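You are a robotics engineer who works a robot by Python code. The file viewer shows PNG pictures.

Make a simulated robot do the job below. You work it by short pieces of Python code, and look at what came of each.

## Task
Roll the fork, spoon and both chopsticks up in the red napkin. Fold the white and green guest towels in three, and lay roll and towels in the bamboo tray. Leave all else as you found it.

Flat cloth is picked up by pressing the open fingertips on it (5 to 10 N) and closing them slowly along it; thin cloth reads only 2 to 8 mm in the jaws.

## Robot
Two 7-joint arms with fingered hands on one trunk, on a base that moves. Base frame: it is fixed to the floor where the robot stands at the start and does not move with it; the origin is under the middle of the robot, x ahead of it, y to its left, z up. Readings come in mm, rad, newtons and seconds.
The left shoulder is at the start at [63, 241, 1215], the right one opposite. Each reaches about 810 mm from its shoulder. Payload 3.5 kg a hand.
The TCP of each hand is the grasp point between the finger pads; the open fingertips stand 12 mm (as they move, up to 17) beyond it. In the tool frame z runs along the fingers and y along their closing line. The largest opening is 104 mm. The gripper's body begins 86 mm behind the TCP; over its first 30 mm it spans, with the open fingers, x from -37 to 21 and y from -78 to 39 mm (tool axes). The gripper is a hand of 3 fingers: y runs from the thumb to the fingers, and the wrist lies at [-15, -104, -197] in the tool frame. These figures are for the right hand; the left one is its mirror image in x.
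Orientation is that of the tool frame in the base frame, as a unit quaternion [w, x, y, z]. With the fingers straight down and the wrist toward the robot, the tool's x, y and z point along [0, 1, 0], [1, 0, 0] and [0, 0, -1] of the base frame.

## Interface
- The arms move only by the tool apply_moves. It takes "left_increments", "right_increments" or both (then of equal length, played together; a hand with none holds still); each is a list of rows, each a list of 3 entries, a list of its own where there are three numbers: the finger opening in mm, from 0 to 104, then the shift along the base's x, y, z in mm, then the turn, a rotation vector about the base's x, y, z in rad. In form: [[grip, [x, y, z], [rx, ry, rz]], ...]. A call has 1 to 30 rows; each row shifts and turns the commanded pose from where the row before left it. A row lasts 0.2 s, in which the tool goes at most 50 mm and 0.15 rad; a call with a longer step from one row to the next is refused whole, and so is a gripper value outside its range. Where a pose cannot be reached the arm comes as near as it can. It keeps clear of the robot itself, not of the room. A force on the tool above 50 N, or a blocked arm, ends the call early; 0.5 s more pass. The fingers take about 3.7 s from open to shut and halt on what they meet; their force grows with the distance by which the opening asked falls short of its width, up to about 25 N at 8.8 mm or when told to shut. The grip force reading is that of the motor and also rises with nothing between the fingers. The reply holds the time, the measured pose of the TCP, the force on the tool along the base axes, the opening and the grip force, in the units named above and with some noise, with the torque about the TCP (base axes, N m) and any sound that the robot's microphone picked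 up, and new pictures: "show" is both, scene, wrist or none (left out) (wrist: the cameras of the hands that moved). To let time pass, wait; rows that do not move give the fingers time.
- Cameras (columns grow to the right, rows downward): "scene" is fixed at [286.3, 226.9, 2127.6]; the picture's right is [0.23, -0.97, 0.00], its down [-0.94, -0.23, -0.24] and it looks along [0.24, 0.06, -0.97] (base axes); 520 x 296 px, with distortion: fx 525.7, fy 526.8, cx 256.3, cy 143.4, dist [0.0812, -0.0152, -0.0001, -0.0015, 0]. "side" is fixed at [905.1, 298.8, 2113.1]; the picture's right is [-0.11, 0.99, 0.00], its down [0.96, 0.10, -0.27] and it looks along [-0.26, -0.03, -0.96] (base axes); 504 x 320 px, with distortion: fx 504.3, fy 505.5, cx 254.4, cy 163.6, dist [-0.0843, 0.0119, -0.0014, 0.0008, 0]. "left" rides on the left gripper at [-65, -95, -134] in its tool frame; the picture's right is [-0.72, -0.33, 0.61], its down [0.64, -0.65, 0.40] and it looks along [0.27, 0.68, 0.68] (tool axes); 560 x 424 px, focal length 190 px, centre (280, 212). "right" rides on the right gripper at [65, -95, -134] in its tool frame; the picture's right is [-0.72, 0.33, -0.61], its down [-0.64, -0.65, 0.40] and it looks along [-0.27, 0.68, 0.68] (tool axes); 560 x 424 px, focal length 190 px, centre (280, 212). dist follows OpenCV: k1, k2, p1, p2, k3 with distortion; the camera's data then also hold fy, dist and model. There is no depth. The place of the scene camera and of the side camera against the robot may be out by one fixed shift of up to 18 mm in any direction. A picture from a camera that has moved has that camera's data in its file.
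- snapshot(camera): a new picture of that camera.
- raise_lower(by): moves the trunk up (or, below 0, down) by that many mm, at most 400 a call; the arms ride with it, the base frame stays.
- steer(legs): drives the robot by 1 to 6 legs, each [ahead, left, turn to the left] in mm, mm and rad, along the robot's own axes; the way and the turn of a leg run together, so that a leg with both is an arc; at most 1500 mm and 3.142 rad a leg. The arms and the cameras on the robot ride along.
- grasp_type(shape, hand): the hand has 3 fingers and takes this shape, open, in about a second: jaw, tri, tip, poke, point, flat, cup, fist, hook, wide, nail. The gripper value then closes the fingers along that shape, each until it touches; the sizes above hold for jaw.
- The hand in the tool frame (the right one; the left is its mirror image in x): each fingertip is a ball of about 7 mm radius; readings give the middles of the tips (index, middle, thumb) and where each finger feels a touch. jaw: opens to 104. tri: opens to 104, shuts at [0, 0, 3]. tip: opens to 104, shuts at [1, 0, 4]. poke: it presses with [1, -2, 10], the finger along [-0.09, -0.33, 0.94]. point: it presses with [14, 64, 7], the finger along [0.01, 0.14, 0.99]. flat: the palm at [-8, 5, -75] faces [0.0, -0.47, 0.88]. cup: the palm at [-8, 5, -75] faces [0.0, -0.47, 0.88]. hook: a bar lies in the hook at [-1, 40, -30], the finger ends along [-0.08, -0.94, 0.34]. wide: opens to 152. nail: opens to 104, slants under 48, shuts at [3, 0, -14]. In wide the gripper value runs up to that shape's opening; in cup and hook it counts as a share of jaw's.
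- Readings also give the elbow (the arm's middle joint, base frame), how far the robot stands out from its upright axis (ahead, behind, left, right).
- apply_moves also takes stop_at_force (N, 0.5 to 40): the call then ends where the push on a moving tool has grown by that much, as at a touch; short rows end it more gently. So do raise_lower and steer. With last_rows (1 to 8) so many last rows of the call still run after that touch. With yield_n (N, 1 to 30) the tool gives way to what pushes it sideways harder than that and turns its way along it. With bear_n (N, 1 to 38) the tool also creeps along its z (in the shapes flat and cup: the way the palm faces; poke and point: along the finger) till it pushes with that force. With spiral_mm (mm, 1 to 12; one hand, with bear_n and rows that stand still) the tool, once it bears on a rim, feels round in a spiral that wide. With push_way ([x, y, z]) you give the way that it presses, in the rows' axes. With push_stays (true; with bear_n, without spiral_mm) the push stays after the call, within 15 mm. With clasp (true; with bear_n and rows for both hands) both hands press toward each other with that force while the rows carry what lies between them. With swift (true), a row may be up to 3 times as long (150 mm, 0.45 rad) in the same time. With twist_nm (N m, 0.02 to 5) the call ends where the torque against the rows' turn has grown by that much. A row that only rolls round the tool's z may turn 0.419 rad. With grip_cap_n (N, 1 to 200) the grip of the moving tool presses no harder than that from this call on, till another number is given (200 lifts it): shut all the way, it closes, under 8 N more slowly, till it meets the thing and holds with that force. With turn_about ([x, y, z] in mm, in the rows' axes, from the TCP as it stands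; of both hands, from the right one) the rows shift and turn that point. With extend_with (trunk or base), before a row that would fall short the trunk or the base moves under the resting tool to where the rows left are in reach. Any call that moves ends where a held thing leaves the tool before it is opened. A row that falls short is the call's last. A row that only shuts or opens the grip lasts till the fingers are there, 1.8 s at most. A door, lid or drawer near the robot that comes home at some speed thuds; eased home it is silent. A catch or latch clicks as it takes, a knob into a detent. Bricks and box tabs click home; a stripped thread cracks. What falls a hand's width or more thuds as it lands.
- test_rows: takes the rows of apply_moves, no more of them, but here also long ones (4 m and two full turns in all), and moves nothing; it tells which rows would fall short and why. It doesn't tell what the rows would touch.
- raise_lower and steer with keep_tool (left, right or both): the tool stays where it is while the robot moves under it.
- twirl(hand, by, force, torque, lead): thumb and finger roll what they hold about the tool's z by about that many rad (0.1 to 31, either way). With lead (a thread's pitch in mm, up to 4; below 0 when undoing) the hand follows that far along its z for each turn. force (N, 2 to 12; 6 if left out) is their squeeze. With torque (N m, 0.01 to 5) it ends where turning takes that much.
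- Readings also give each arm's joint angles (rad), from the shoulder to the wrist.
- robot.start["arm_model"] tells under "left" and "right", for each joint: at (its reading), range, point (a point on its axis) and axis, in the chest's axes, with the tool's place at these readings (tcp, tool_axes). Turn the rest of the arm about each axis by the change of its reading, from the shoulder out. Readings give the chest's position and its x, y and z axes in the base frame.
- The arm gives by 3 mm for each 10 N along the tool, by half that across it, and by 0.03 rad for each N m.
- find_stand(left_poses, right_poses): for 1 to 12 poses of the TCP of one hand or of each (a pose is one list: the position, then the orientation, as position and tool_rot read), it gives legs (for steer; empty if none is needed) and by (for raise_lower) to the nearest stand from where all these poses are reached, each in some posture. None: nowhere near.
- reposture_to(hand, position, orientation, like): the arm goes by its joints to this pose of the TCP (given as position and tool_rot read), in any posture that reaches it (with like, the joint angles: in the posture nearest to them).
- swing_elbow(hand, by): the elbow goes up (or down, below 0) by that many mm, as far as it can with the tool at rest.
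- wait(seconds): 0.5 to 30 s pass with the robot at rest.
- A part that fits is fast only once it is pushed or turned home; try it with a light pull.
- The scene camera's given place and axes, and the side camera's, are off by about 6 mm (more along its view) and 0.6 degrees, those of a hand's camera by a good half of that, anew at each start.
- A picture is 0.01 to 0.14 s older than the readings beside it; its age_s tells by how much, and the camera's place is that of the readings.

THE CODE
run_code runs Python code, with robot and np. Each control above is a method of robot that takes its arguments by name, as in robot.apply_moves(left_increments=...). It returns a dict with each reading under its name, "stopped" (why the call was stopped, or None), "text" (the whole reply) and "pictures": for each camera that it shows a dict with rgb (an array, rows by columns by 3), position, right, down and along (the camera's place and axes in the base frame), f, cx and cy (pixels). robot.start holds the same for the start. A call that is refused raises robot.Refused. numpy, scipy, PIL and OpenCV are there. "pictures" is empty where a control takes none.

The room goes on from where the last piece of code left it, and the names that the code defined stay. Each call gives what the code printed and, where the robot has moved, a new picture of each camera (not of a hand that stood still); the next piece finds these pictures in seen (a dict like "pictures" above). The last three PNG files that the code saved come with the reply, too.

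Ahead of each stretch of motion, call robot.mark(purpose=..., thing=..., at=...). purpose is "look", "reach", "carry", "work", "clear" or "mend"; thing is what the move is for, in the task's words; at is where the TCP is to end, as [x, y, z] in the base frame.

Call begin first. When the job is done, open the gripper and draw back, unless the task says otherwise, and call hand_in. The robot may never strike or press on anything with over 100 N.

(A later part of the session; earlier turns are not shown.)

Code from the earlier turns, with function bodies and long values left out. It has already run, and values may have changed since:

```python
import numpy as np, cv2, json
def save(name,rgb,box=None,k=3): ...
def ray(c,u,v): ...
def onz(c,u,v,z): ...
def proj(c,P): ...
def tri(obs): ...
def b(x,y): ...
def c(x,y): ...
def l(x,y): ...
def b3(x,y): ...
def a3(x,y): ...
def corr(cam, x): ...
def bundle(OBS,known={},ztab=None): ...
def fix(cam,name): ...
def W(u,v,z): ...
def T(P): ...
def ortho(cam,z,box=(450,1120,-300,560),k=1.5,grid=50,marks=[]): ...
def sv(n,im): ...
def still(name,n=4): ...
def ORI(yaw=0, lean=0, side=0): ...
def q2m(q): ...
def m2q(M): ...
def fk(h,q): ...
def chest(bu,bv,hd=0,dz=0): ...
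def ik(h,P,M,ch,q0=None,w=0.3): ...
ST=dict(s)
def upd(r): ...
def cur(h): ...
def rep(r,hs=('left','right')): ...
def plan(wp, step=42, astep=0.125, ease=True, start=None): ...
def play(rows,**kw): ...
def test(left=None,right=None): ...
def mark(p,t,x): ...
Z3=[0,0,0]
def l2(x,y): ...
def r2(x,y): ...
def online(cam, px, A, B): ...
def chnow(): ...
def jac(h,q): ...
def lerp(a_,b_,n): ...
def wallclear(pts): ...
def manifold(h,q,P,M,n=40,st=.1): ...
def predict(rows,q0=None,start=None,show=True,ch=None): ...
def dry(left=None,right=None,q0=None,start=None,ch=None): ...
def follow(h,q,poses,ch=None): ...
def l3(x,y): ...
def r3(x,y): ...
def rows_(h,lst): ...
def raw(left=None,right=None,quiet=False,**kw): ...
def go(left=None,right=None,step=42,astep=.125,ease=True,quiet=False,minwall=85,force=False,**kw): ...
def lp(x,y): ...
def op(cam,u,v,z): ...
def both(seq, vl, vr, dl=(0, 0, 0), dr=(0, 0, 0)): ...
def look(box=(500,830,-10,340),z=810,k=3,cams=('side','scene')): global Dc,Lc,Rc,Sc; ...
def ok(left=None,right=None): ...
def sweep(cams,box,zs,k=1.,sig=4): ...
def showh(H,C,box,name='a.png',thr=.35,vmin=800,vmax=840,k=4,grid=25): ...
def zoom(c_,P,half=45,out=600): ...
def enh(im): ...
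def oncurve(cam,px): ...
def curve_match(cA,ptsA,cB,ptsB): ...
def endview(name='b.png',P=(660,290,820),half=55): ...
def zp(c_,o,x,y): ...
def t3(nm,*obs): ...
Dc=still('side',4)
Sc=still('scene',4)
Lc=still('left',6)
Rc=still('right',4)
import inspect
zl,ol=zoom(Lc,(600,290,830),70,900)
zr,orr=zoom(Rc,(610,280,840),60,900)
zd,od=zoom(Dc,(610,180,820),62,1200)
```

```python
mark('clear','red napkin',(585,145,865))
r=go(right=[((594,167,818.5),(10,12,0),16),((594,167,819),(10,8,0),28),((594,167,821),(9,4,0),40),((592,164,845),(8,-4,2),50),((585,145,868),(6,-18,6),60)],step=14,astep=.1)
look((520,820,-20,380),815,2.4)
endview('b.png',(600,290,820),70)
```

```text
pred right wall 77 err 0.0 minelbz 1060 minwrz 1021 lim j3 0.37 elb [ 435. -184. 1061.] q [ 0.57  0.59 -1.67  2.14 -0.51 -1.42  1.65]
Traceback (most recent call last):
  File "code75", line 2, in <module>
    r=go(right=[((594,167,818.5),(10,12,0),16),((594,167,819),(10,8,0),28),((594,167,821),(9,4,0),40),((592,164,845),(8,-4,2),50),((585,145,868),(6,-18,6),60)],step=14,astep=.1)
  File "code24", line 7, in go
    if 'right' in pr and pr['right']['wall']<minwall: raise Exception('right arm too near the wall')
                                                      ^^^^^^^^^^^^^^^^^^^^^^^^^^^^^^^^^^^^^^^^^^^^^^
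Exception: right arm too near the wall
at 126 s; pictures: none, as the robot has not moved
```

```python
P,M=cur('right');mf=manifold('right',ST['right_joint angles'],P,M,24,.1)
seq=[((594,167,821),(9,4,0),40),((592,164,845),(8,-4,2),50),((575,130,862),(6,-35,12),70),((598,122,822),(6,-42,12),70),((598,122,822),(6,-42,12),10),((600,122,840),(8,0,12),10),((610,122,842),(10,40,12),10),((625,125,834),(10,62,12),10)]
for i,q,pts in mf[::3]:
    if pts[3][2]<1075:
        print(i,pts[3].round(),end=' ');dry(right=seq,q0={'right':q})
seqL=[((600,330,870),(-20,-30,-10),60),((575,245,862),(6,-35,-12),70),((592,240,822),(6,-42,-12),70),((592,240,822),(6,-42,-12),10),((592,240,840),(8,0,-12),10),((592,240,842),(10,40,-12),10),((606,243,834),(10,62,-12),10)]
dry(left=seqL)
print(ST['robot x, y, heading'],T(ST['chest position']),ST['stands out'])
```

```text
-22 [ 282.   67. 1013.]   pred right wall 196 err 0.2 minelbz 998 minwrz 897 lim j1 0.09 elb [ 495.  -14. 1059.] q [ 0.65 -0.04 -0.47  0.97  0.5  -1.88  0.44]
-19 [ 300.   26. 1000.]   pred right wall 88 err 0.2 minelbz 999 minwrz 897 lim j1 0.12 elb [ 522.  -55. 1081.] q [ 0.79  0.13 -0.93  0.97  0.98 -1.72  0.62]
-16 [324. -14. 994.]   pred right wall 230 err 83.2 minelbz 993 minwrz 897 lim j4 0.02 elb [ 568.   13. 1149.] q [ 1.03 -0.17 -0.09  0.05 -2.84  1.54  2.98]
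-13 [352. -49. 996.]   pred right wall 76 err 0.2 minelbz 994 minwrz 897 lim j5 0.30 elb [ 524.  -58. 1084.] q [ 0.81  0.14 -0.97  0.97  1.02 -1.7   0.63]
-10 [ 384.  -78. 1005.]   pred right wall 73 err 0.2 minelbz 1002 minwrz 897 lim j5 0.31 elb [ 525.  -59. 1085.] q [ 0.81  0.14 -0.98  0.97  1.03 -1.7   0.63]
-7 [ 417. -101. 1019.]   pred right wall 62 err 0.2 minelbz 1015 minwrz 897 lim j5 0.33 elb [ 528.  -61. 1088.] q [ 0.83  0.15 -1.03  0.97  1.07 -1.68  0.64]
-4 [ 450. -117. 1039.]   pred right wall 63 err 0.3 minelbz 1033 minwrz 897 lim j5 0.33 elb [ 528.  -61. 1088.] q [ 0.83  0.15 -1.02  0.97  1.07 -1.68  0.64]
-1 [ 482. -126. 1062.]   pred right wall 28 err 0.2 minelbz 1056 minwrz 897 lim j2 0.37 elb [ 536.  -68. 1098.] q [ 0.89  0.18 -1.16  0.97  1.19 -1.62  0.67]
  pred left wall 518 err 0.1 minelbz 997 minwrz 902 lim j5 0.06 elb [ 438.  366. 1032.] q [ 0.42 -0.25 -0.07  1.23  0.11 -1.95  0.56]
[209.0, 256.8, 0.234] [ 288.51  201.12 1296.8 ] [420.0, 240.0, 560.0, 380.0]
at 126 s; pictures: none, as the robot has not moved
```

```python
ch0=chnow()
def shifted(du,dv,dz=0): return (ch0[0]+W(du,dv,dz)-W(0,0,0),ch0[1])
def slide_base(h,q,du,dv,dz,P,M,n=10):
    for k in range(1,n+1): q=follow(h,q,[(P,M)],shifted(du*k/n,dv*k/n,dz*k/n))[-1][0]
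    return q
PL,ML=cur('left')
for du,dv in [(0,60),(0,100),(20,100),(-20,100),(0,140)]:
    for i,q,pts in [mf[len(mf)//2-1]]+[m for m in mf if m[0] in(-10,)]:
        q1=slide_base('right',q,du,dv,0,P,M);print(du,dv,i,end=' ');dry(right=seq,q0={'right':q1},ch=shifted(du,dv))
    q2=slide_base('left',ST['left_joint angles'],du,dv,0,PL,ML);dry(left=seqL,q0={'left':q2},ch=shifted(du,dv))
```

```text
0 60 -3   pred right wall 49 err 0.3 minelbz 1059 minwrz 897 lim j2 0.02 elb [ 588.  -43. 1199.] q [ 1.36  0.29 -2.18  1.07  2.1  -1.12  0.57]
0 60 -10   pred right wall 55 err 2.1 minelbz 1012 minwrz 897 lim j3 0.33 elb [ 542.  -62. 1121.] q [ 0.97  0.37 -1.37  1.07  1.41 -1.52  0.64]
  pred left wall 518 err 0.3 minelbz 995 minwrz 902 lim j1 0.07 elb [ 447.  399. 1046.] q [ 0.47 -0.33 -0.13  1.1   0.1  -1.86  0.65]
0 100 -3   pred right wall 68 err 0.3 minelbz 1075 minwrz 897 lim j2 0.02 elb [ 582.  -30. 1202.] q [ 1.37  0.38 -2.18  1.1   2.08 -1.13  0.51]
0 100 -10   pred right wall 76 err 0.3 minelbz 1023 minwrz 897 lim j1 0.28 elb [ 543.  -50. 1139.] q [ 1.04  0.47 -1.51  1.1   1.53 -1.45  0.59]
  pred left wall 518 err 0.2 minelbz 994 minwrz 902 lim j1 0.02 elb [ 457.  424. 1059.] q [ 0.53 -0.38 -0.19  0.97  0.12 -1.78  0.73]
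20 100 -3   pred right wall 61 err 0.2 minelbz 1074 minwrz 897 lim j2 0.02 elb [ 600.  -42. 1210.] q [ 1.4   0.42 -2.22  1.22  2.06 -1.07  0.57]
20 100 -10   pred right wall 70 err 6.9 minelbz 1024 minwrz 897 lim j1 0.22 elb [ 548.  -65. 1129.] q [ 0.98  0.52 -1.44  1.22  1.46 -1.48  0.65]
  pred left wall 518 err 0.3 minelbz 996 minwrz 902 lim j1 0.02 elb [ 455.  423. 1047.] q [ 0.44 -0.38 -0.22  1.1   0.11 -1.83  0.74]
-20 100 -3   pred right wall 78 err 0.3 minelbz 1076 minwrz 897 lim j3 0.34 elb [ 550.  -26. 1171.] q [ 1.22  0.38 -1.87  0.95  1.84 -1.31  0.49]
-20 100 -10   pred right wall 82 err 0.3 minelbz 1023 minwrz 897 lim j1 0.30 elb [ 541.  -30. 1156.] q [ 1.14  0.4  -1.69  0.95  1.69 -1.39  0.51]
  pred left wall 518 err 0.2 minelbz 993 minwrz 902 lim j1 0.02 elb [ 461.  425. 1075.] q [ 0.63 -0.38 -0.16  0.82  0.14 -1.73  0.72]
0 140 -3   pred right wall 99 err 0.2 minelbz 1085 minwrz 897 lim j3 0.29 elb [ 541.  -32. 1153.] q [ 1.09  0.55 -1.61  1.1   1.62 -1.4   0.52]
0 140 -10   pred right wall 106 err 0.3 minelbz 1033 minwrz 897 lim j3 0.29 elb [ 533.  -31. 1140.] q [ 1.02  0.54 -1.47  1.1   1.51 -1.47  0.51]
  pred left wall 518 err 0.2 minelbz 994 minwrz 902 lim j1 0.02 elb [ 479.  459. 1077.] q [ 0.63 -0.38 -0.37  0.79  0.3  -1.67  0.86]
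at 126 s; pictures: none, as the robot has not moved
```

```python
for sd in (0,4):
  seq=[((594,167,821),(9,4,0),40),((592,164,845),(8,-4,0),50),((575,125,862),(6,-35,sd),70),((602,118,822),(6,-40,sd),70),((602,118,822),(6,-40,sd),10),((602,118,840),(8,0,sd),10),((612,120,842),(10,40,sd),10),((627,123,834),(10,62,sd),10)]
  for i,q,pts in mf:
    if i in(-10,-13,-16,-19,-22):
        print(sd,i,pts[3].round(),end=' ');o=dry(right=seq,q0={'right':q})
        if i==-16: print([ (int(wallclear(x[2])),x[2][3].round().tolist()) for x in o['right']['o'][::4]])
seqL=[((600,330,870),(-20,-30,-10),60),((575,250,862),(6,-35,-18),70),((592,245,822),(6,-40,-18),70),((592,245,822),(6,-40,-18),10),((590,245,840),(8,0,-18),10),((592,246,842),(10,40,-18),10),((606,248,834),(10,62,-18),10)]
o=dry(left=seqL)
```

```text
0 -22 [ 282.   67. 1013.]   pred right wall 264 err 0.3 minelbz 1013 minwrz 908 lim j1 0.02 elb [ 486.   66. 1074.] q [ 0.64 -0.36  0.04  0.87 -0.32 -1.91  0.03]
0 -19 [ 300.   26. 1000.]   pred right wall 231 err 83.9 minelbz 993 minwrz 908 lim j4 0.02 elb [ 566.   40. 1157.] q [ 1.05 -0.24 -0.29  0.05 -2.84  1.55  2.98]
0 -16 [324. -14. 994.]   pred right wall 249 err 0.3 minelbz 993 minwrz 908 lim j5 0.05 elb [ 496.   30. 1068.] q [ 0.66 -0.2  -0.32  0.87  0.11 -1.92  0.21]
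[(269, [312.0, -20.0, 993.0]), (269, [228.0, -66.0, 1005.0]), (269, [197.0, -81.0, 1017.0]), (269, [236.0, -93.0, 1006.0]), (261, [310.0, -39.0, 993.0]), (252, [410.0, 2.0, 1013.0]), (249, [496.0, 30.0, 1068.0])]
0 -13 [352. -49. 996.]   pred right wall 208 err 0.3 minelbz 994 minwrz 908 lim j5 0.07 elb [ 505.   11. 1071.] q [ 0.7  -0.12 -0.51  0.87  0.34 -1.9   0.31]
0 -10 [ 384.  -78. 1005.]   pred right wall 170 err 0.3 minelbz 1002 minwrz 908 lim j5 0.11 elb [ 513.   -4. 1076.] q [ 0.74 -0.06 -0.68  0.87  0.53 -1.87  0.39]
4 -22 [ 282.   67. 1013.]   pred right wall 256 err 0.3 minelbz 995 minwrz 908 lim j1 0.04 elb [ 488.   41. 1066.] q [ 0.63 -0.26 -0.13  0.9  -0.05 -1.93  0.15]
4 -19 [ 300.   26. 1000.]   pred right wall 254 err 0.4 minelbz 995 minwrz 908 lim j1 0.02 elb [ 489.   38. 1065.] q [ 0.64 -0.24 -0.16  0.9  -0.01 -1.93  0.17]
4 -16 [324. -14. 994.]   pred right wall 232 err 82.5 minelbz 993 minwrz 908 lim j4 0.02 elb [ 567.   30. 1155.] q [ 1.05 -0.21 -0.22  0.05 -2.84  1.55  2.98]
[(269, [312.0, -20.0, 993.0]), (269, [228.0, -70.0, 1005.0]), (269, [191.0, -81.0, 1019.0]), (269, [176.0, 74.0, 1047.0]), (235, [277.0, -16.0, 995.0]), (235, [401.0, -11.0, 1008.0]), (239, [567.0, 30.0, 1155.0])]
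4 -13 [352. -49. 996.]   pred right wall 167 err 0.3 minelbz 994 minwrz 908 lim j5 0.13 elb [ 511.  -12. 1072.] q [ 0.73 -0.03 -0.66  0.9   0.57 -1.86  0.42]
4 -10 [ 384.  -78. 1005.]   pred right wall 164 err 0.2 minelbz 1002 minwrz 908 lim j5 0.14 elb [ 512.  -13. 1073.] q [ 0.73 -0.03 -0.67  0.9   0.59 -1.86  0.43]
  pred left wall 542 err 0.3 minelbz 993 minwrz 905 lim j5 0.12 elb [ 433.  412. 1021.] q [ 0.4  -0.07 -0.24  1.3   0.43 -1.89  0.76]
at 126 s; pictures: none, as the robot has not moved
```

```python
mark('clear','red napkin',(583,135,866))
r=upd(robot.swing_elbow(hand='right',by=-62));rep(r,['right'])
r=go(right=[((594,167,818.5),(10,12,0),16),((594,167,819),(10,8,0),28),((594,167,821),(9,4,0),40),((592,164,845),(8,-4,0),50),((583,135,868),(6,-22,3),64)],step=14,astep=.1)
look((520,820,-20,380),815,2.4)
endview('b.png',(600,290,820),70)
```

```text
t 127.1 stopped None
  right [594.2 166.8 818.1] ypr [10.  16.2 -0.1] F [-0.5 -0.2 -0.1] gap 11.6 gf 10.0 elb [ 404.  -92. 1013.] tips [[5.9, 9.9, 3.0], [-11.2, 10.6, 3.7], [0.1, -8.8, 0.9]]
  | right_touch: [[5.5, 4.1, 3.2], -, [-0.5, -3.4, 1.7]]
  | stops so far: 1
  pred right wall 169 err 0.0 minelbz 1009 minwrz 1011 lim j3 0.38 elb [ 314. -169. 1022.] q [ 0.05  0.53 -1.15  2.13 -0.76 -1.18  1.29]
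t 129.6 stopped None
  right [582.3 135.6 868.1] ypr [  6.3 -22.1   2.9] F [ 0.3 -0.3  0.2] gap 62.9 gf 0.0 elb [ 313. -168. 1022.] tips [[6.1, 38.8, 3.9], [-11.0, 39.4, 4.3], [0.5, -39.7, 3.0]]
  | right joints allow a turn about the tool's z of: [0.175, -2.269]
  | stops so far: 1
at 130 s; pictures: scene, right, side, a.png, c.png, b.png
```

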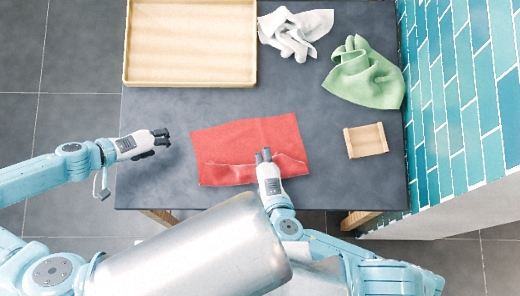

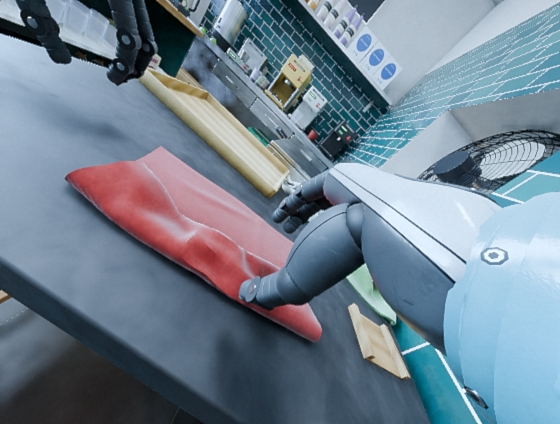

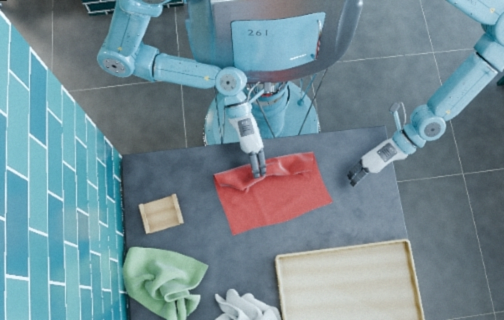

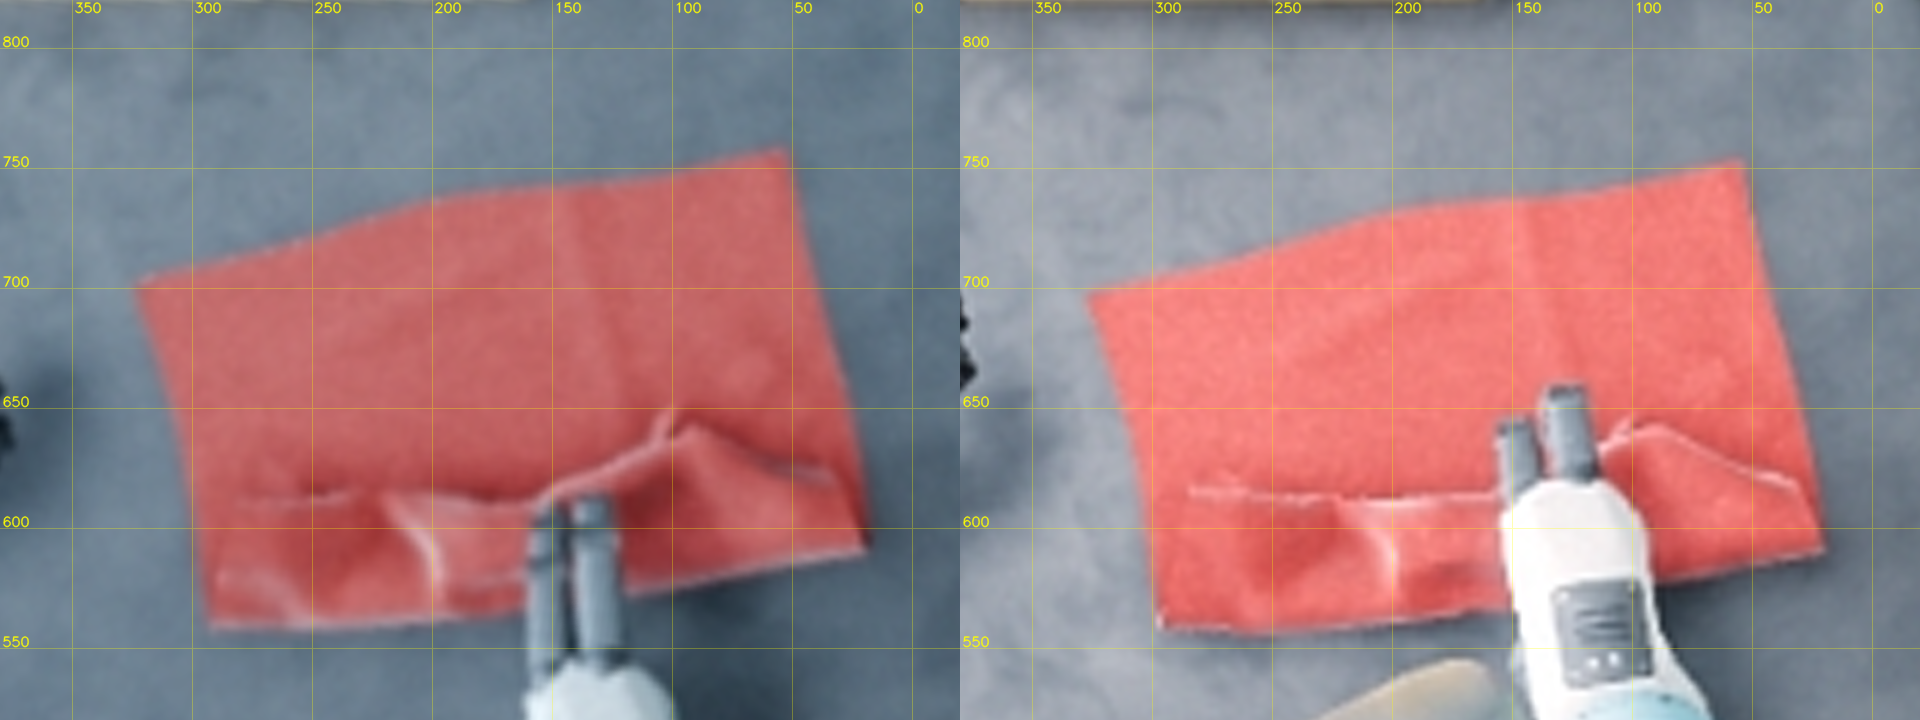

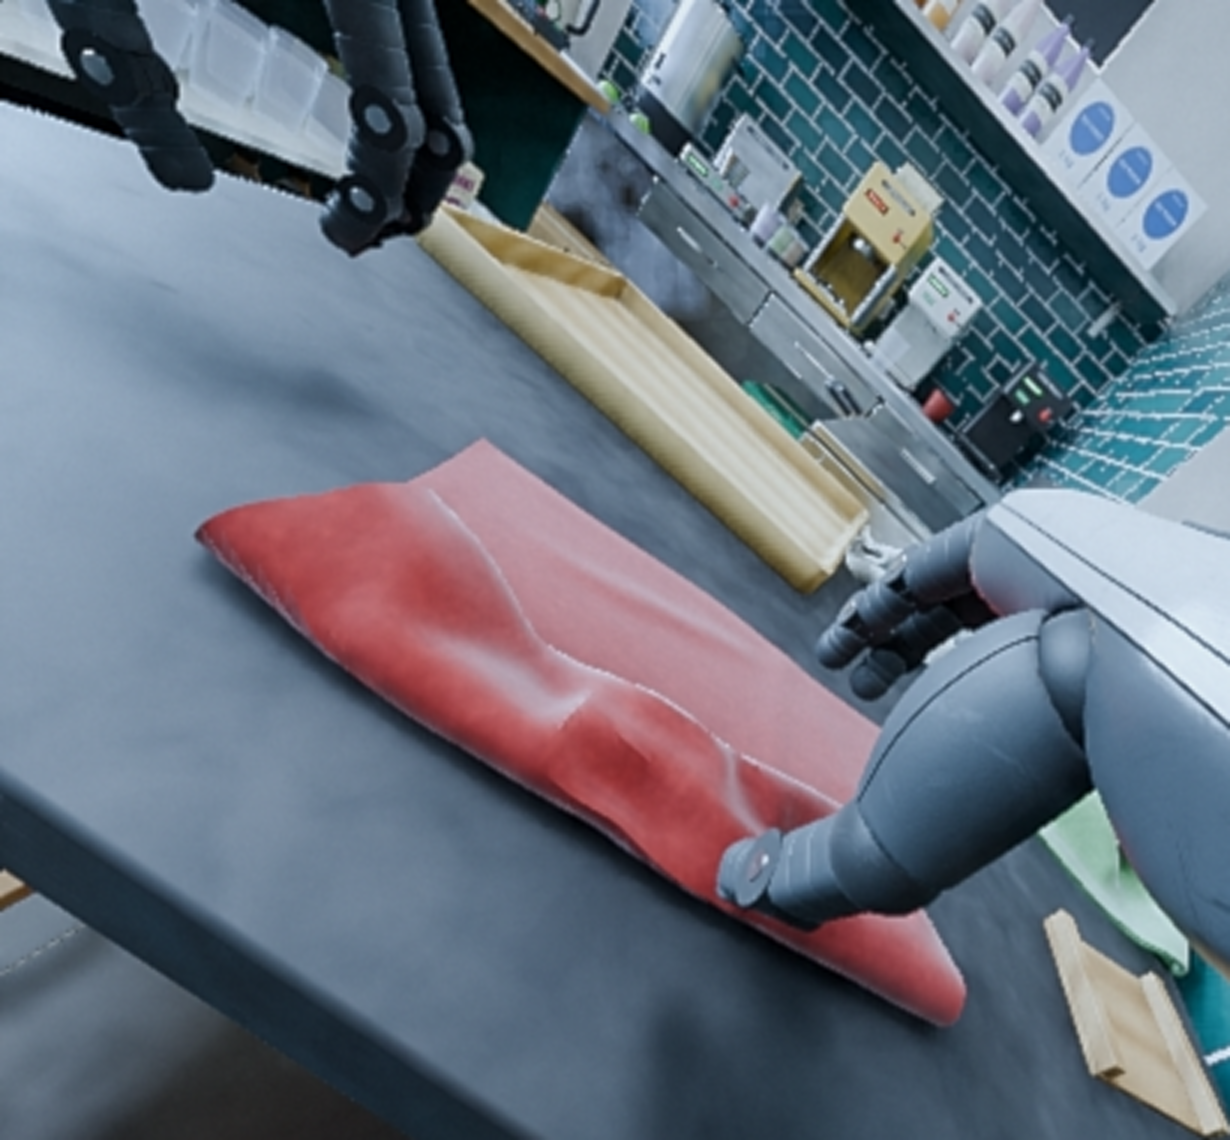

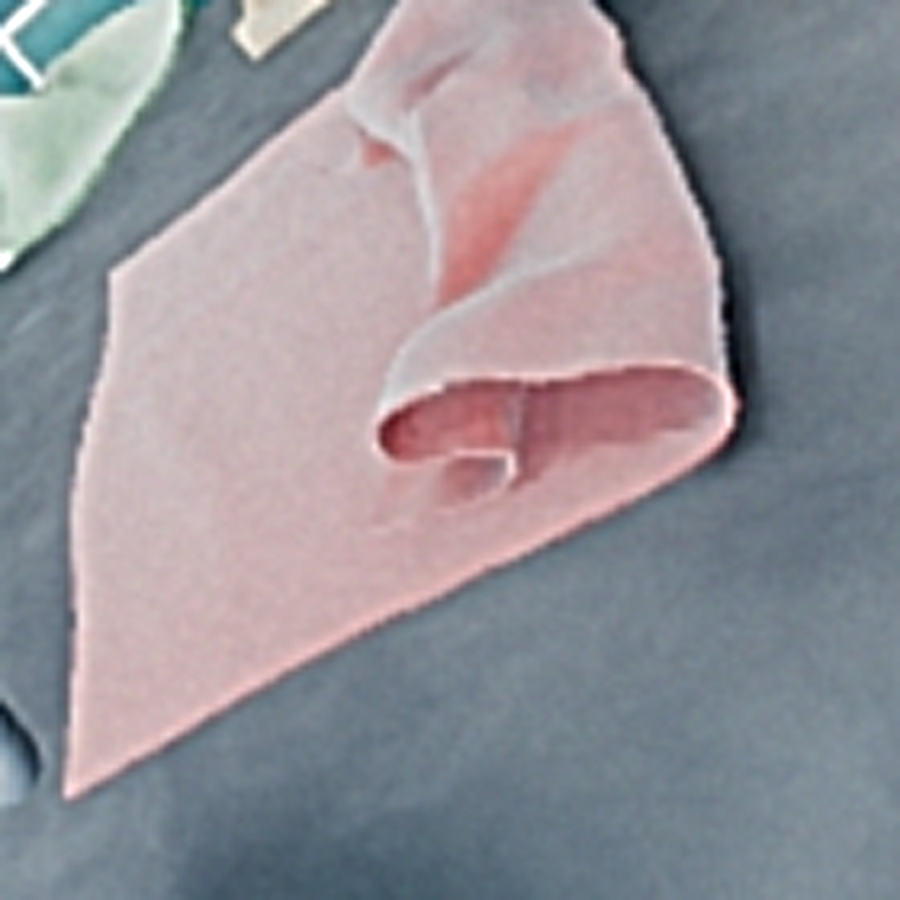

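```python
import linecache
box=(540,790,0,350)
sv('a.png',np.vstack([np.hstack([ortho(c_,802,box,2.6,25) for c_ in (Dc,Sc)]),np.hstack([ortho(c_,802,box,2.6,25) for c_ in (Lc,Rc)])]))
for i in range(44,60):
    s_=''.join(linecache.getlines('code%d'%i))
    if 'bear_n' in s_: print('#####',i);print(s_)
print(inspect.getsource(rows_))
```

```text
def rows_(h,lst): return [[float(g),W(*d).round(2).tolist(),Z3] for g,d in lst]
at 130 s; pictures: a.png
```

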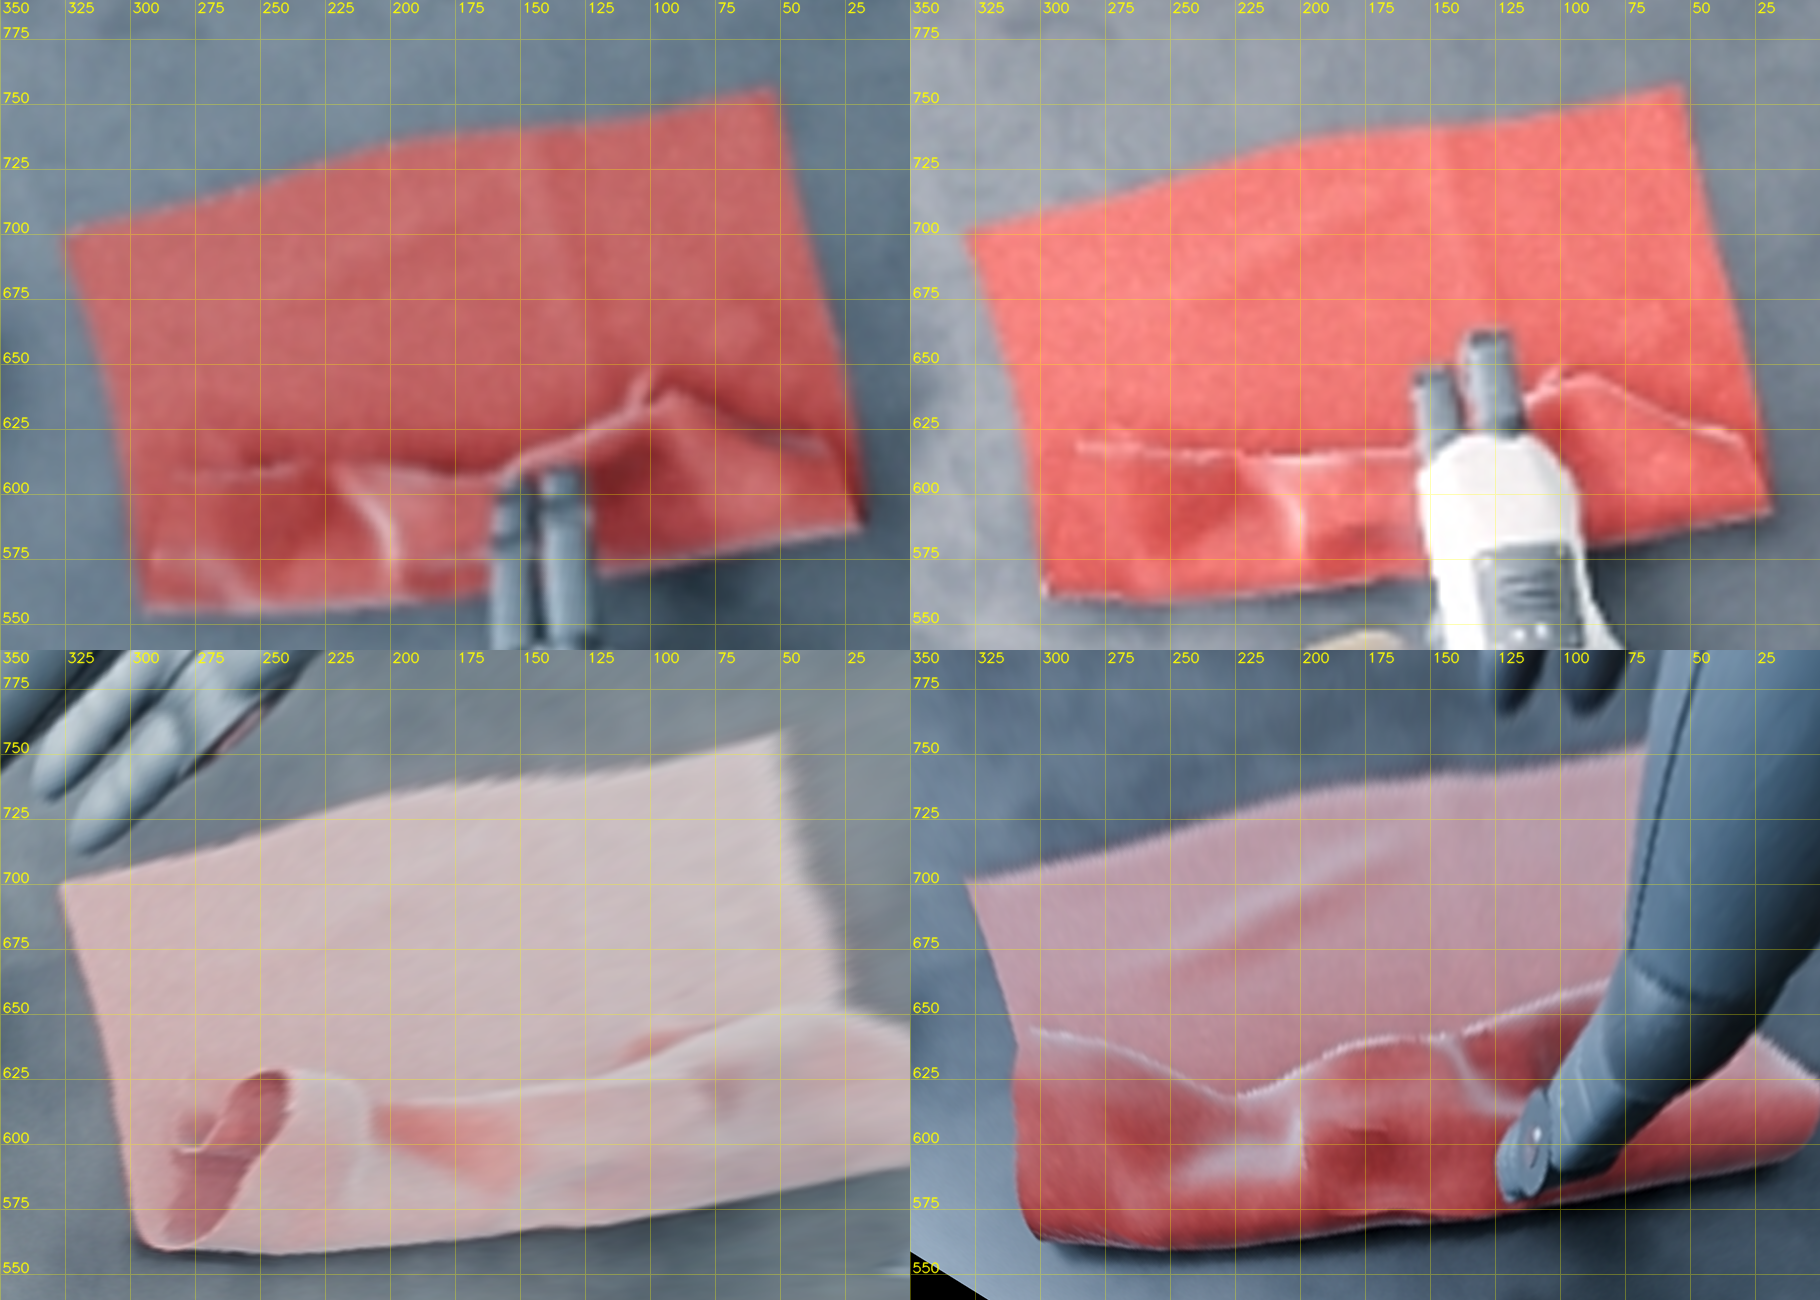

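```python
mark('reach','red napkin',(684,279.5,813))
r=go(left=[((668,335,858),(-25,-10,0),30),((683,284,842),(8,0,0),30),((684,279.5,816.5),(12,0,0),30)],
     right=[((650,112,866),(8,-12,1),40),((715,93,844),(10,0,0),30),((719.4,91.4,816.5),(10,0,0),30)],step=28,astep=.13)
r=raw(left=[(30,Z3)]*4,right=[(30,Z3)]*4,bear_n=7,grip_cap_n=200)
Rc=still('right',2);Lc=still('left',2)
sv('a.png',np.hstack([cv2.resize(c_['rgb'][150:340,190:380],None,fx=4,fy=4,interpolation=cv2.INTER_CUBIC) for c_ in(Lc,Rc)]))
```

```text
pred left wall 511 err 0.3 minelbz 1053 minwrz 1009 lim j3 0.50 elb [ 468.  527. 1053.] q [ 0.62  0.38 -1.3   1.7  -0.01 -1.44  1.49]
  pred right wall 93 err 0.3 minelbz 1023 minwrz 1014 lim j3 0.38 elb [ 438. -153. 1047.] q [ 0.49  0.46 -1.    1.68  0.12 -1.08  0.88]
t 132.5 stopped None
  left [683.8 279.2 817. ] ypr [12.  0.  0.] F [-0.8 -0.3 -0.2] gap 29.6 gf 0.0 elb [ 461.  524. 1047.] tips [[-6.1, 22.3, 3.7], [10.9, 21.8, 4.3], [-0.1, -22.1, 3.5]]
  right [719.8  91.1 816.4] ypr [ 9.7 -0.4 -0. ] F [-0.2 -0.3  0.5] gap 31.2 gf 0.1 elb [ 436. -152. 1046.] tips [[5.7, 21.9, 3.7], [-10.7, 21.6, 3.8], [0.5, -23.2, 2.9]]
  | left joints allow a turn about the tool's z of: [1.396, -1.571]
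  | right joints allow a turn about the tool's z of: [1.745, -2.269]
  | stops so far: 1
t 133.9 stopped None
  left [684.5 278.8 812.4] ypr [11.9 -0.3 -0.1] F [-1.2  1.9  7.6] gap 31.4 gf 0.1 elb [ 459.  522. 1046.] tips [[-6.1, 22.3, 3.7], [10.1, 21.8, 3.6], [-0.1, -22.1, 3.5]]
  right [720.4  92.1 812.8] ypr [ 9.8 -0.2  0.1] F [-1.1 -1.1  9.5] gap 27.7 gf 0.0 elb [ 437. -150. 1045.] tips [[5.9, 20.9, 4.2], [-10.7, 21.6, 3.8], [-1.2, -23.5, 3.0]]
  | left_mean force: [-1.35, 0.66, 4.94]
  | left_touch: [-, -, [-2.5, -25.9, 12.4]]
  | right_mean force: [-0.29, -0.82, 5.23]
  | right_touch: [-, -, [3.9, -26.2, 11.3]]
  | left joints allow a turn about the tool's z of: [1.396, -1.571]
  | right joints allow a turn about the tool's z of: [1.571, -2.269]
  | stops so far: 1
at 134 s; pictures: scene, right, left, side, a.png
```

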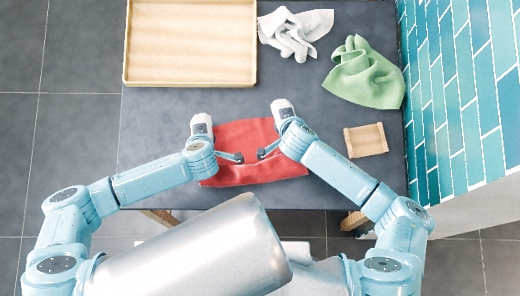

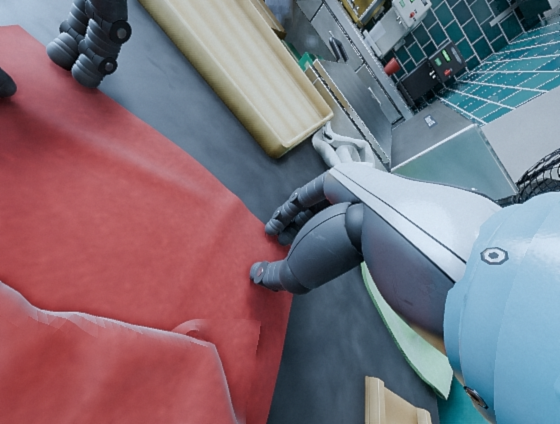

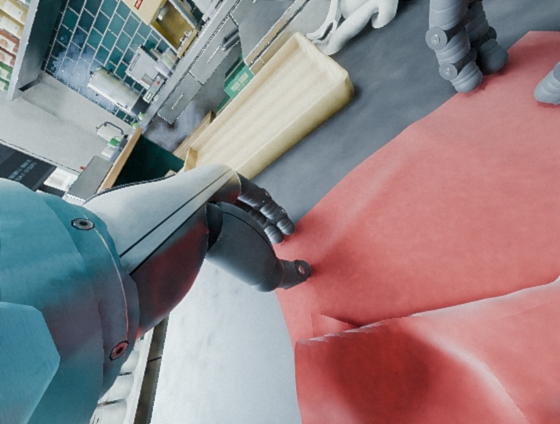

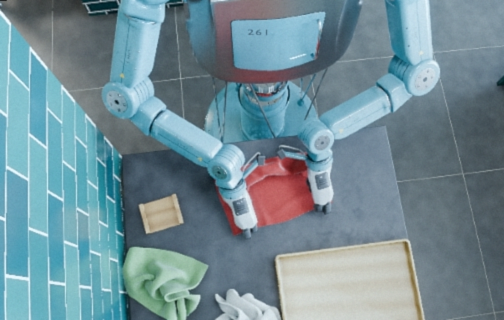

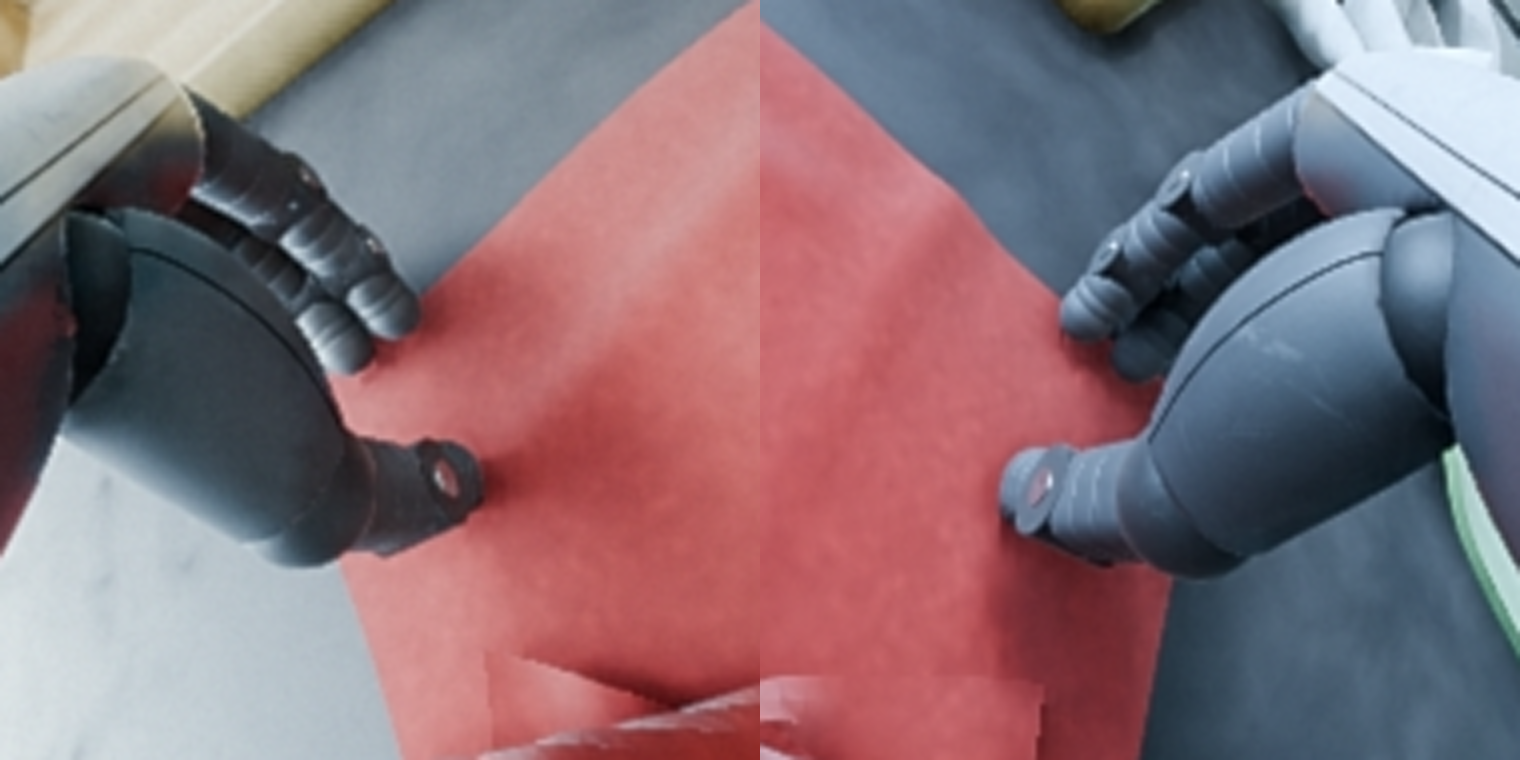

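```python
mark('work','red napkin',(672,277,813))
def leanrows(h,yaw,deg,g,n=3):
    ax=W(-np.sin(np.radians(yaw)),np.cos(np.radians(yaw)),0)
    return [[g,Z3,(ax*np.radians(deg)).round(5).tolist()]]+[[g,Z3,Z3]]*(n-1)
r=play(dict(left_increments=leanrows('left',12,2.3,30),right_increments=leanrows('right',10,2.0,30)),bear_n=7);rep(r)
```

```text
t 134.9 stopped None
  left [684.9 278.8 813.1] ypr [12.   1.4 -0.3] F [-0.9  0.7  7.1] gap 30.6 gf 0.1 elb [ 462.  523. 1047.] tips [[-6.1, 22.3, 3.7], [10.7, 22.0, 4.2], [-0.1, -22.1, 3.5]]
  right [720.6  92.1 813. ] ypr [9.8 1.2 0.2] F [-0.6  0.   5.6] gap 29.6 gf 0.1 elb [ 441. -148. 1046.] tips [[6.7, 22.4, 4.2], [-10.7, 21.6, 3.8], [-0.5, -22.6, 3.5]]
  | left_mean force: [-0.9, -0.01, 8.54]
  | right_mean force: [-0.72, 0.1, 7.24]
  | left joints allow a turn about the tool's z of: [1.396, -1.571]
  | right joints allow a turn about the tool's z of: [2.094, -2.094]
  | stops so far: 1
at 135 s; pictures: scene, side
```

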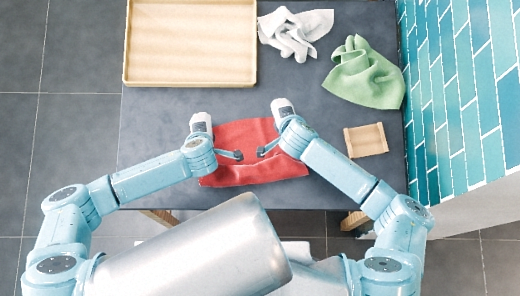

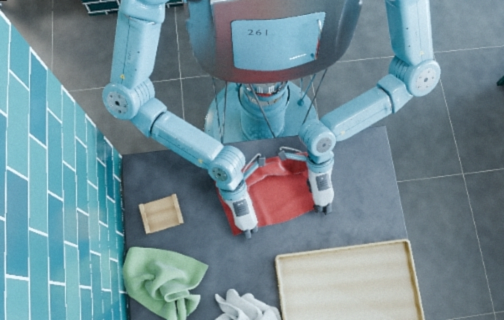

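```python
print(T(ST['left_wrist_torque']).round(3),T(ST['right_wrist_torque']).round(3))
def fw(yaw,s): return (s*np.cos(np.radians(yaw)),s*np.sin(np.radians(yaw)),0)
cl=lambda yaw:[(g,fw(yaw,-1.7)) for g in(26,22,18,14,10,6,2)]+[(0,Z3),(0,Z3)]
r=raw(left=cl(12),right=cl(10),bear_n=7)
Rc=still('right',2);Lc=still('left',2)
sv('a.png',np.hstack([cv2.resize(c_['rgb'][150:340,190:380],None,fx=4,fy=4,interpolation=cv2.INTER_CUBIC) for c_ in(Lc,Rc)]))
sv('b.png',np.hstack([cv2.resize(x,None,fx=4,fy=4,interpolation=cv2.INTER_CUBIC) for x in(Rc['rgb'][0:170,0:180],Lc['rgb'][0:170,380:560])]))
```

```text
[ 0.01 -0.29  0.03] [ 0.01 -0.16 -0.01]
t 138.4 stopped None
  left [673.5 277.  812.7] ypr [12.   1.9 -0.2] F [0.5 1.6 7.1] gap 0.0 gf 25.1 elb [ 457.  523. 1044.] tips [[-6.5, 1.8, 3.6], [10.9, -1.4, 4.2], [0.2, -1.3, 3.5]]
  right [708.5  90.  812. ] ypr [9.8 1.4 0.2] F [-1.1  0.8  6.1] gap 4.0 gf 24.9 elb [ 432. -154. 1045.] tips [[2.2, 8.4, 2.7], [-11.3, 4.5, 1.4], [-1.0, 2.0, -0.9]]
  | left_mean force: [0.09, 1.52, 6.23]
  | right_mean force: [-1.19, 0.81, 7.29]
  | left joints allow a turn about the tool's z of: [1.396, -1.396]
  | right joints allow a turn about the tool's z of: [1.745, -2.269]
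  | stops so far: 1
at 138 s; pictures: scene, right, left, side, a.png, b.png
```

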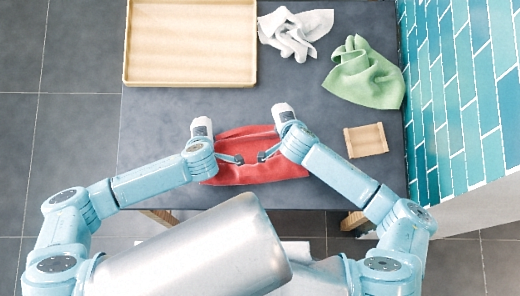

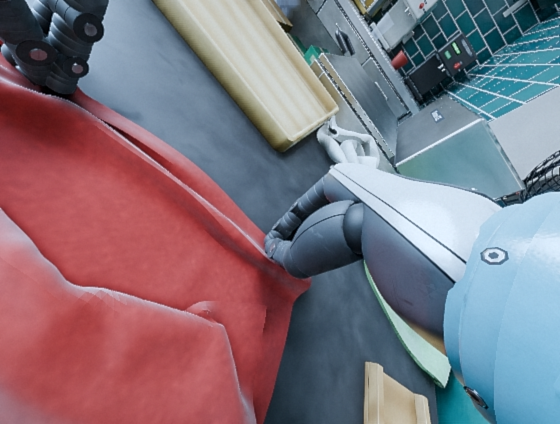

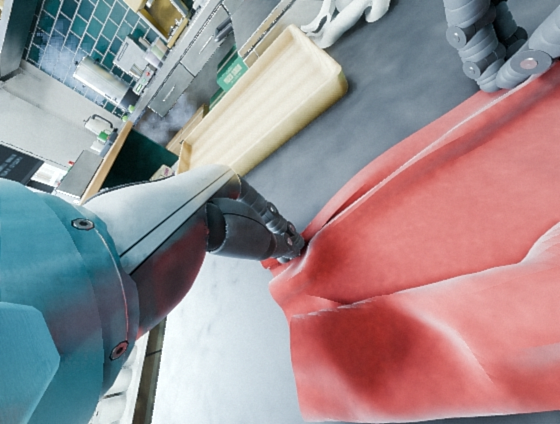

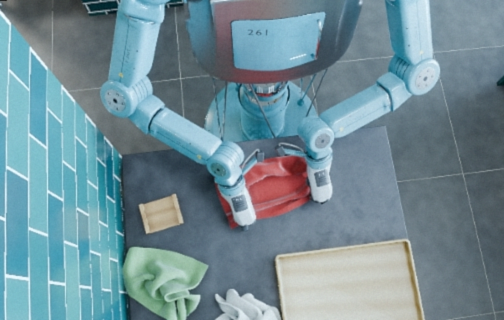

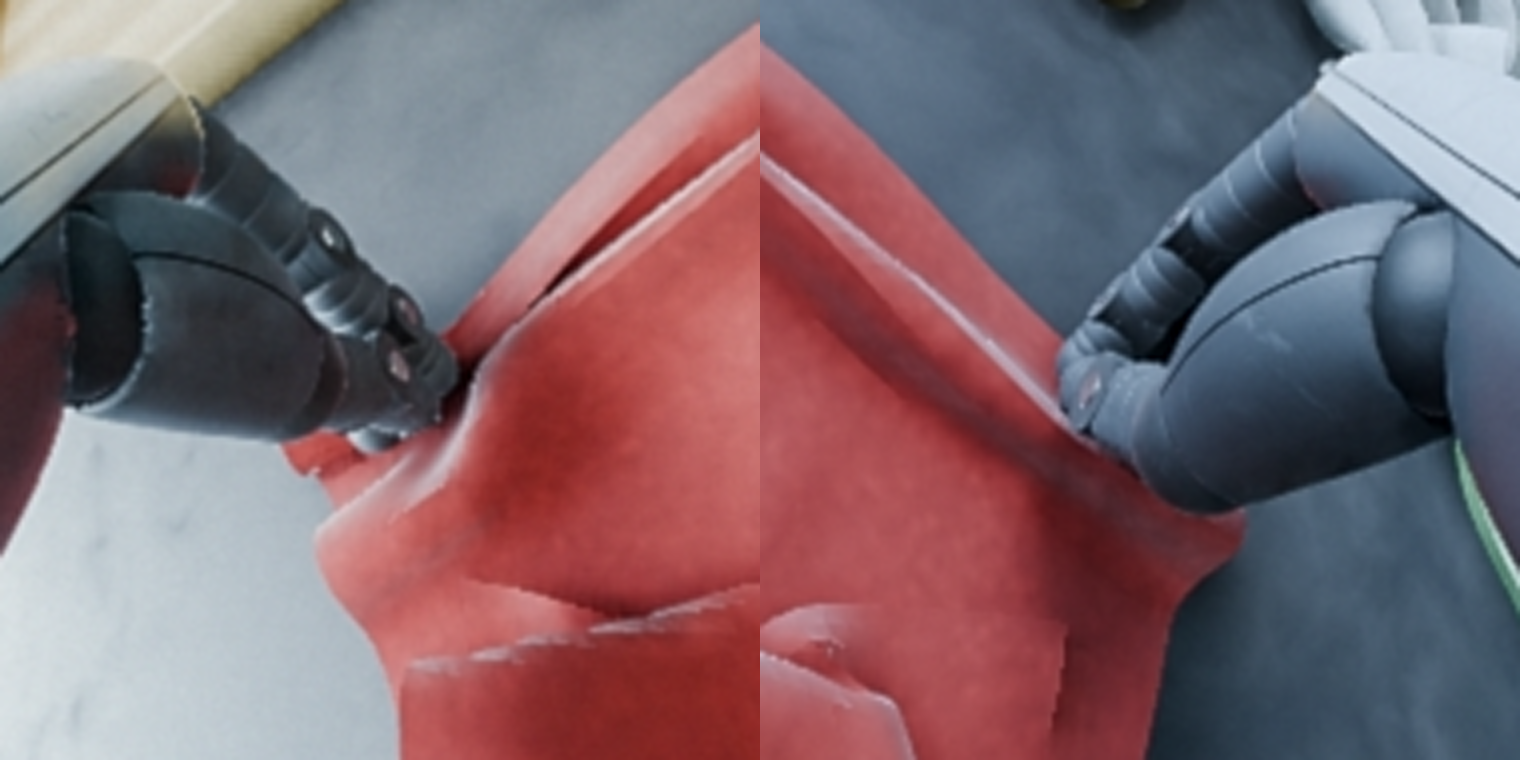

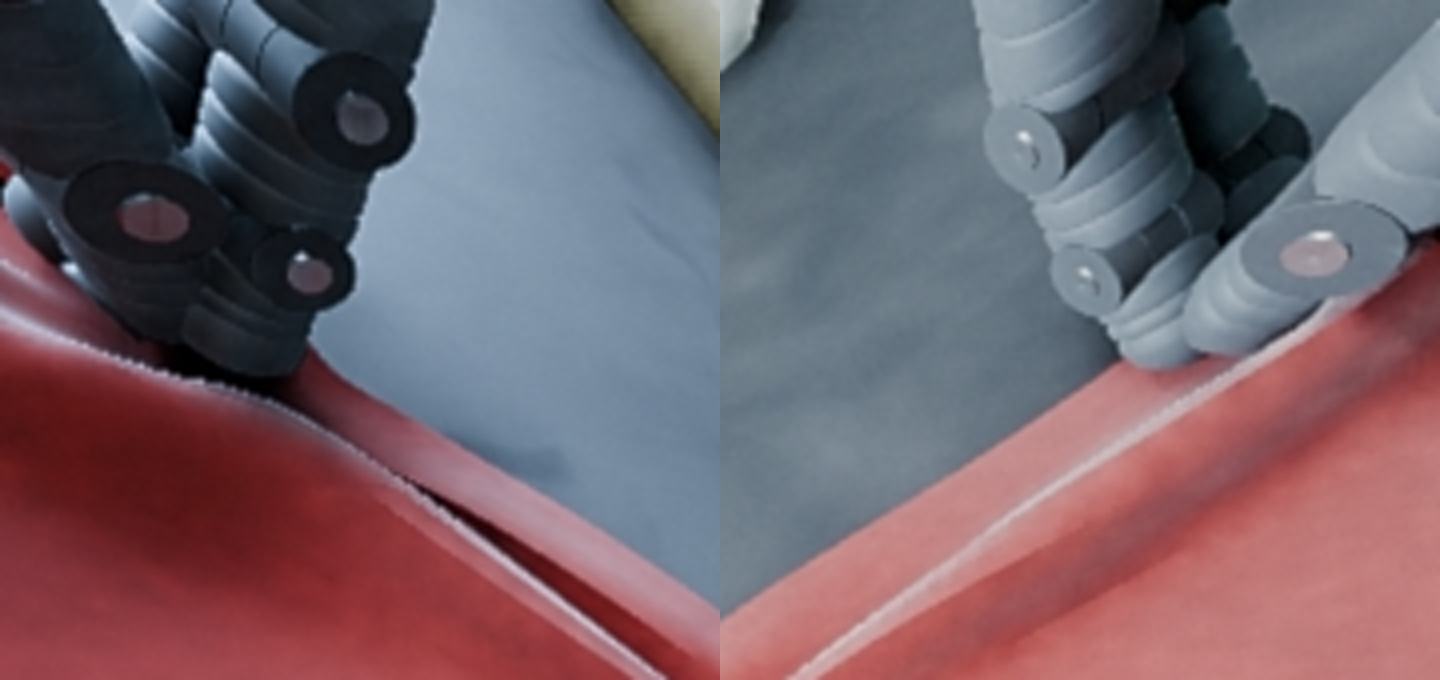

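```python
print(T(ST['left_wrist_torque']).round(3),T(ST['right_wrist_torque']).round(3))
Dc=still('side',2);Sc=still('scene',2)
box=(560,760,20,330)
sv('a.png',np.vstack([np.hstack([ortho(c_,810,box,3,25) for c_ in (Dc,Sc)]),np.hstack([ortho(c_,810,box,3,25) for c_ in (Lc,Rc)])]))
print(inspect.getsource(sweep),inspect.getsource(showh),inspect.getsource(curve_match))
```

```text
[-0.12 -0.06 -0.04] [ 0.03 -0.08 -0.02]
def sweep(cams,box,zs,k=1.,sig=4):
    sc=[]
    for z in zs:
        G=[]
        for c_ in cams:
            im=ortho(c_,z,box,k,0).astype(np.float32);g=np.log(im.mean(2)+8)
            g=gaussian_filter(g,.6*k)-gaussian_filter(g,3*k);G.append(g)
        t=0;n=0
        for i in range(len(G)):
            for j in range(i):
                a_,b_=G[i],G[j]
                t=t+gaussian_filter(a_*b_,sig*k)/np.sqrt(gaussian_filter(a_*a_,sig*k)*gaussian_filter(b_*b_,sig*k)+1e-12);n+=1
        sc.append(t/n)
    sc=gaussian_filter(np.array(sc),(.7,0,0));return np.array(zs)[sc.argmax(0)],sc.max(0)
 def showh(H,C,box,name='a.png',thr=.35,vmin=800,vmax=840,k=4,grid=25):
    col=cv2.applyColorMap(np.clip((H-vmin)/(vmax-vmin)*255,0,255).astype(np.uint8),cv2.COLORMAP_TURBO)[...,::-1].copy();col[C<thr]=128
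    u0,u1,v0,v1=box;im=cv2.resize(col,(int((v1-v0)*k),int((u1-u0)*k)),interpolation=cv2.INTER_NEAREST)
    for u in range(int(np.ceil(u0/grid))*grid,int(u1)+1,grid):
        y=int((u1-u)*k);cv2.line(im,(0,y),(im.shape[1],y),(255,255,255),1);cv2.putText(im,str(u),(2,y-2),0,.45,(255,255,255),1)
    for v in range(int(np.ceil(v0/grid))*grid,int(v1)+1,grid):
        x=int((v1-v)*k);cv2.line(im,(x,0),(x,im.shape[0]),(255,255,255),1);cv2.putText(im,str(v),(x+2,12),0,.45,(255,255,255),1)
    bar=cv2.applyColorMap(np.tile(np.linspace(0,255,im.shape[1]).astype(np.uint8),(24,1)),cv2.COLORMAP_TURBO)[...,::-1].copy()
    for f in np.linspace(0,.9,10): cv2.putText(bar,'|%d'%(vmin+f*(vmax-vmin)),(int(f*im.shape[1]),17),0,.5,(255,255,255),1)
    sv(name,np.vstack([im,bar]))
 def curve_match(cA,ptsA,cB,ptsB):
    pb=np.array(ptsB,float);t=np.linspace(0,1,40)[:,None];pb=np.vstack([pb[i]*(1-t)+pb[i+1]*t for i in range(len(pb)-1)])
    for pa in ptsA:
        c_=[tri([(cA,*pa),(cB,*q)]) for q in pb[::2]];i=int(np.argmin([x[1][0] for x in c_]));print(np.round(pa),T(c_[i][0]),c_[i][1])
at 138 s; pictures: a.png
```

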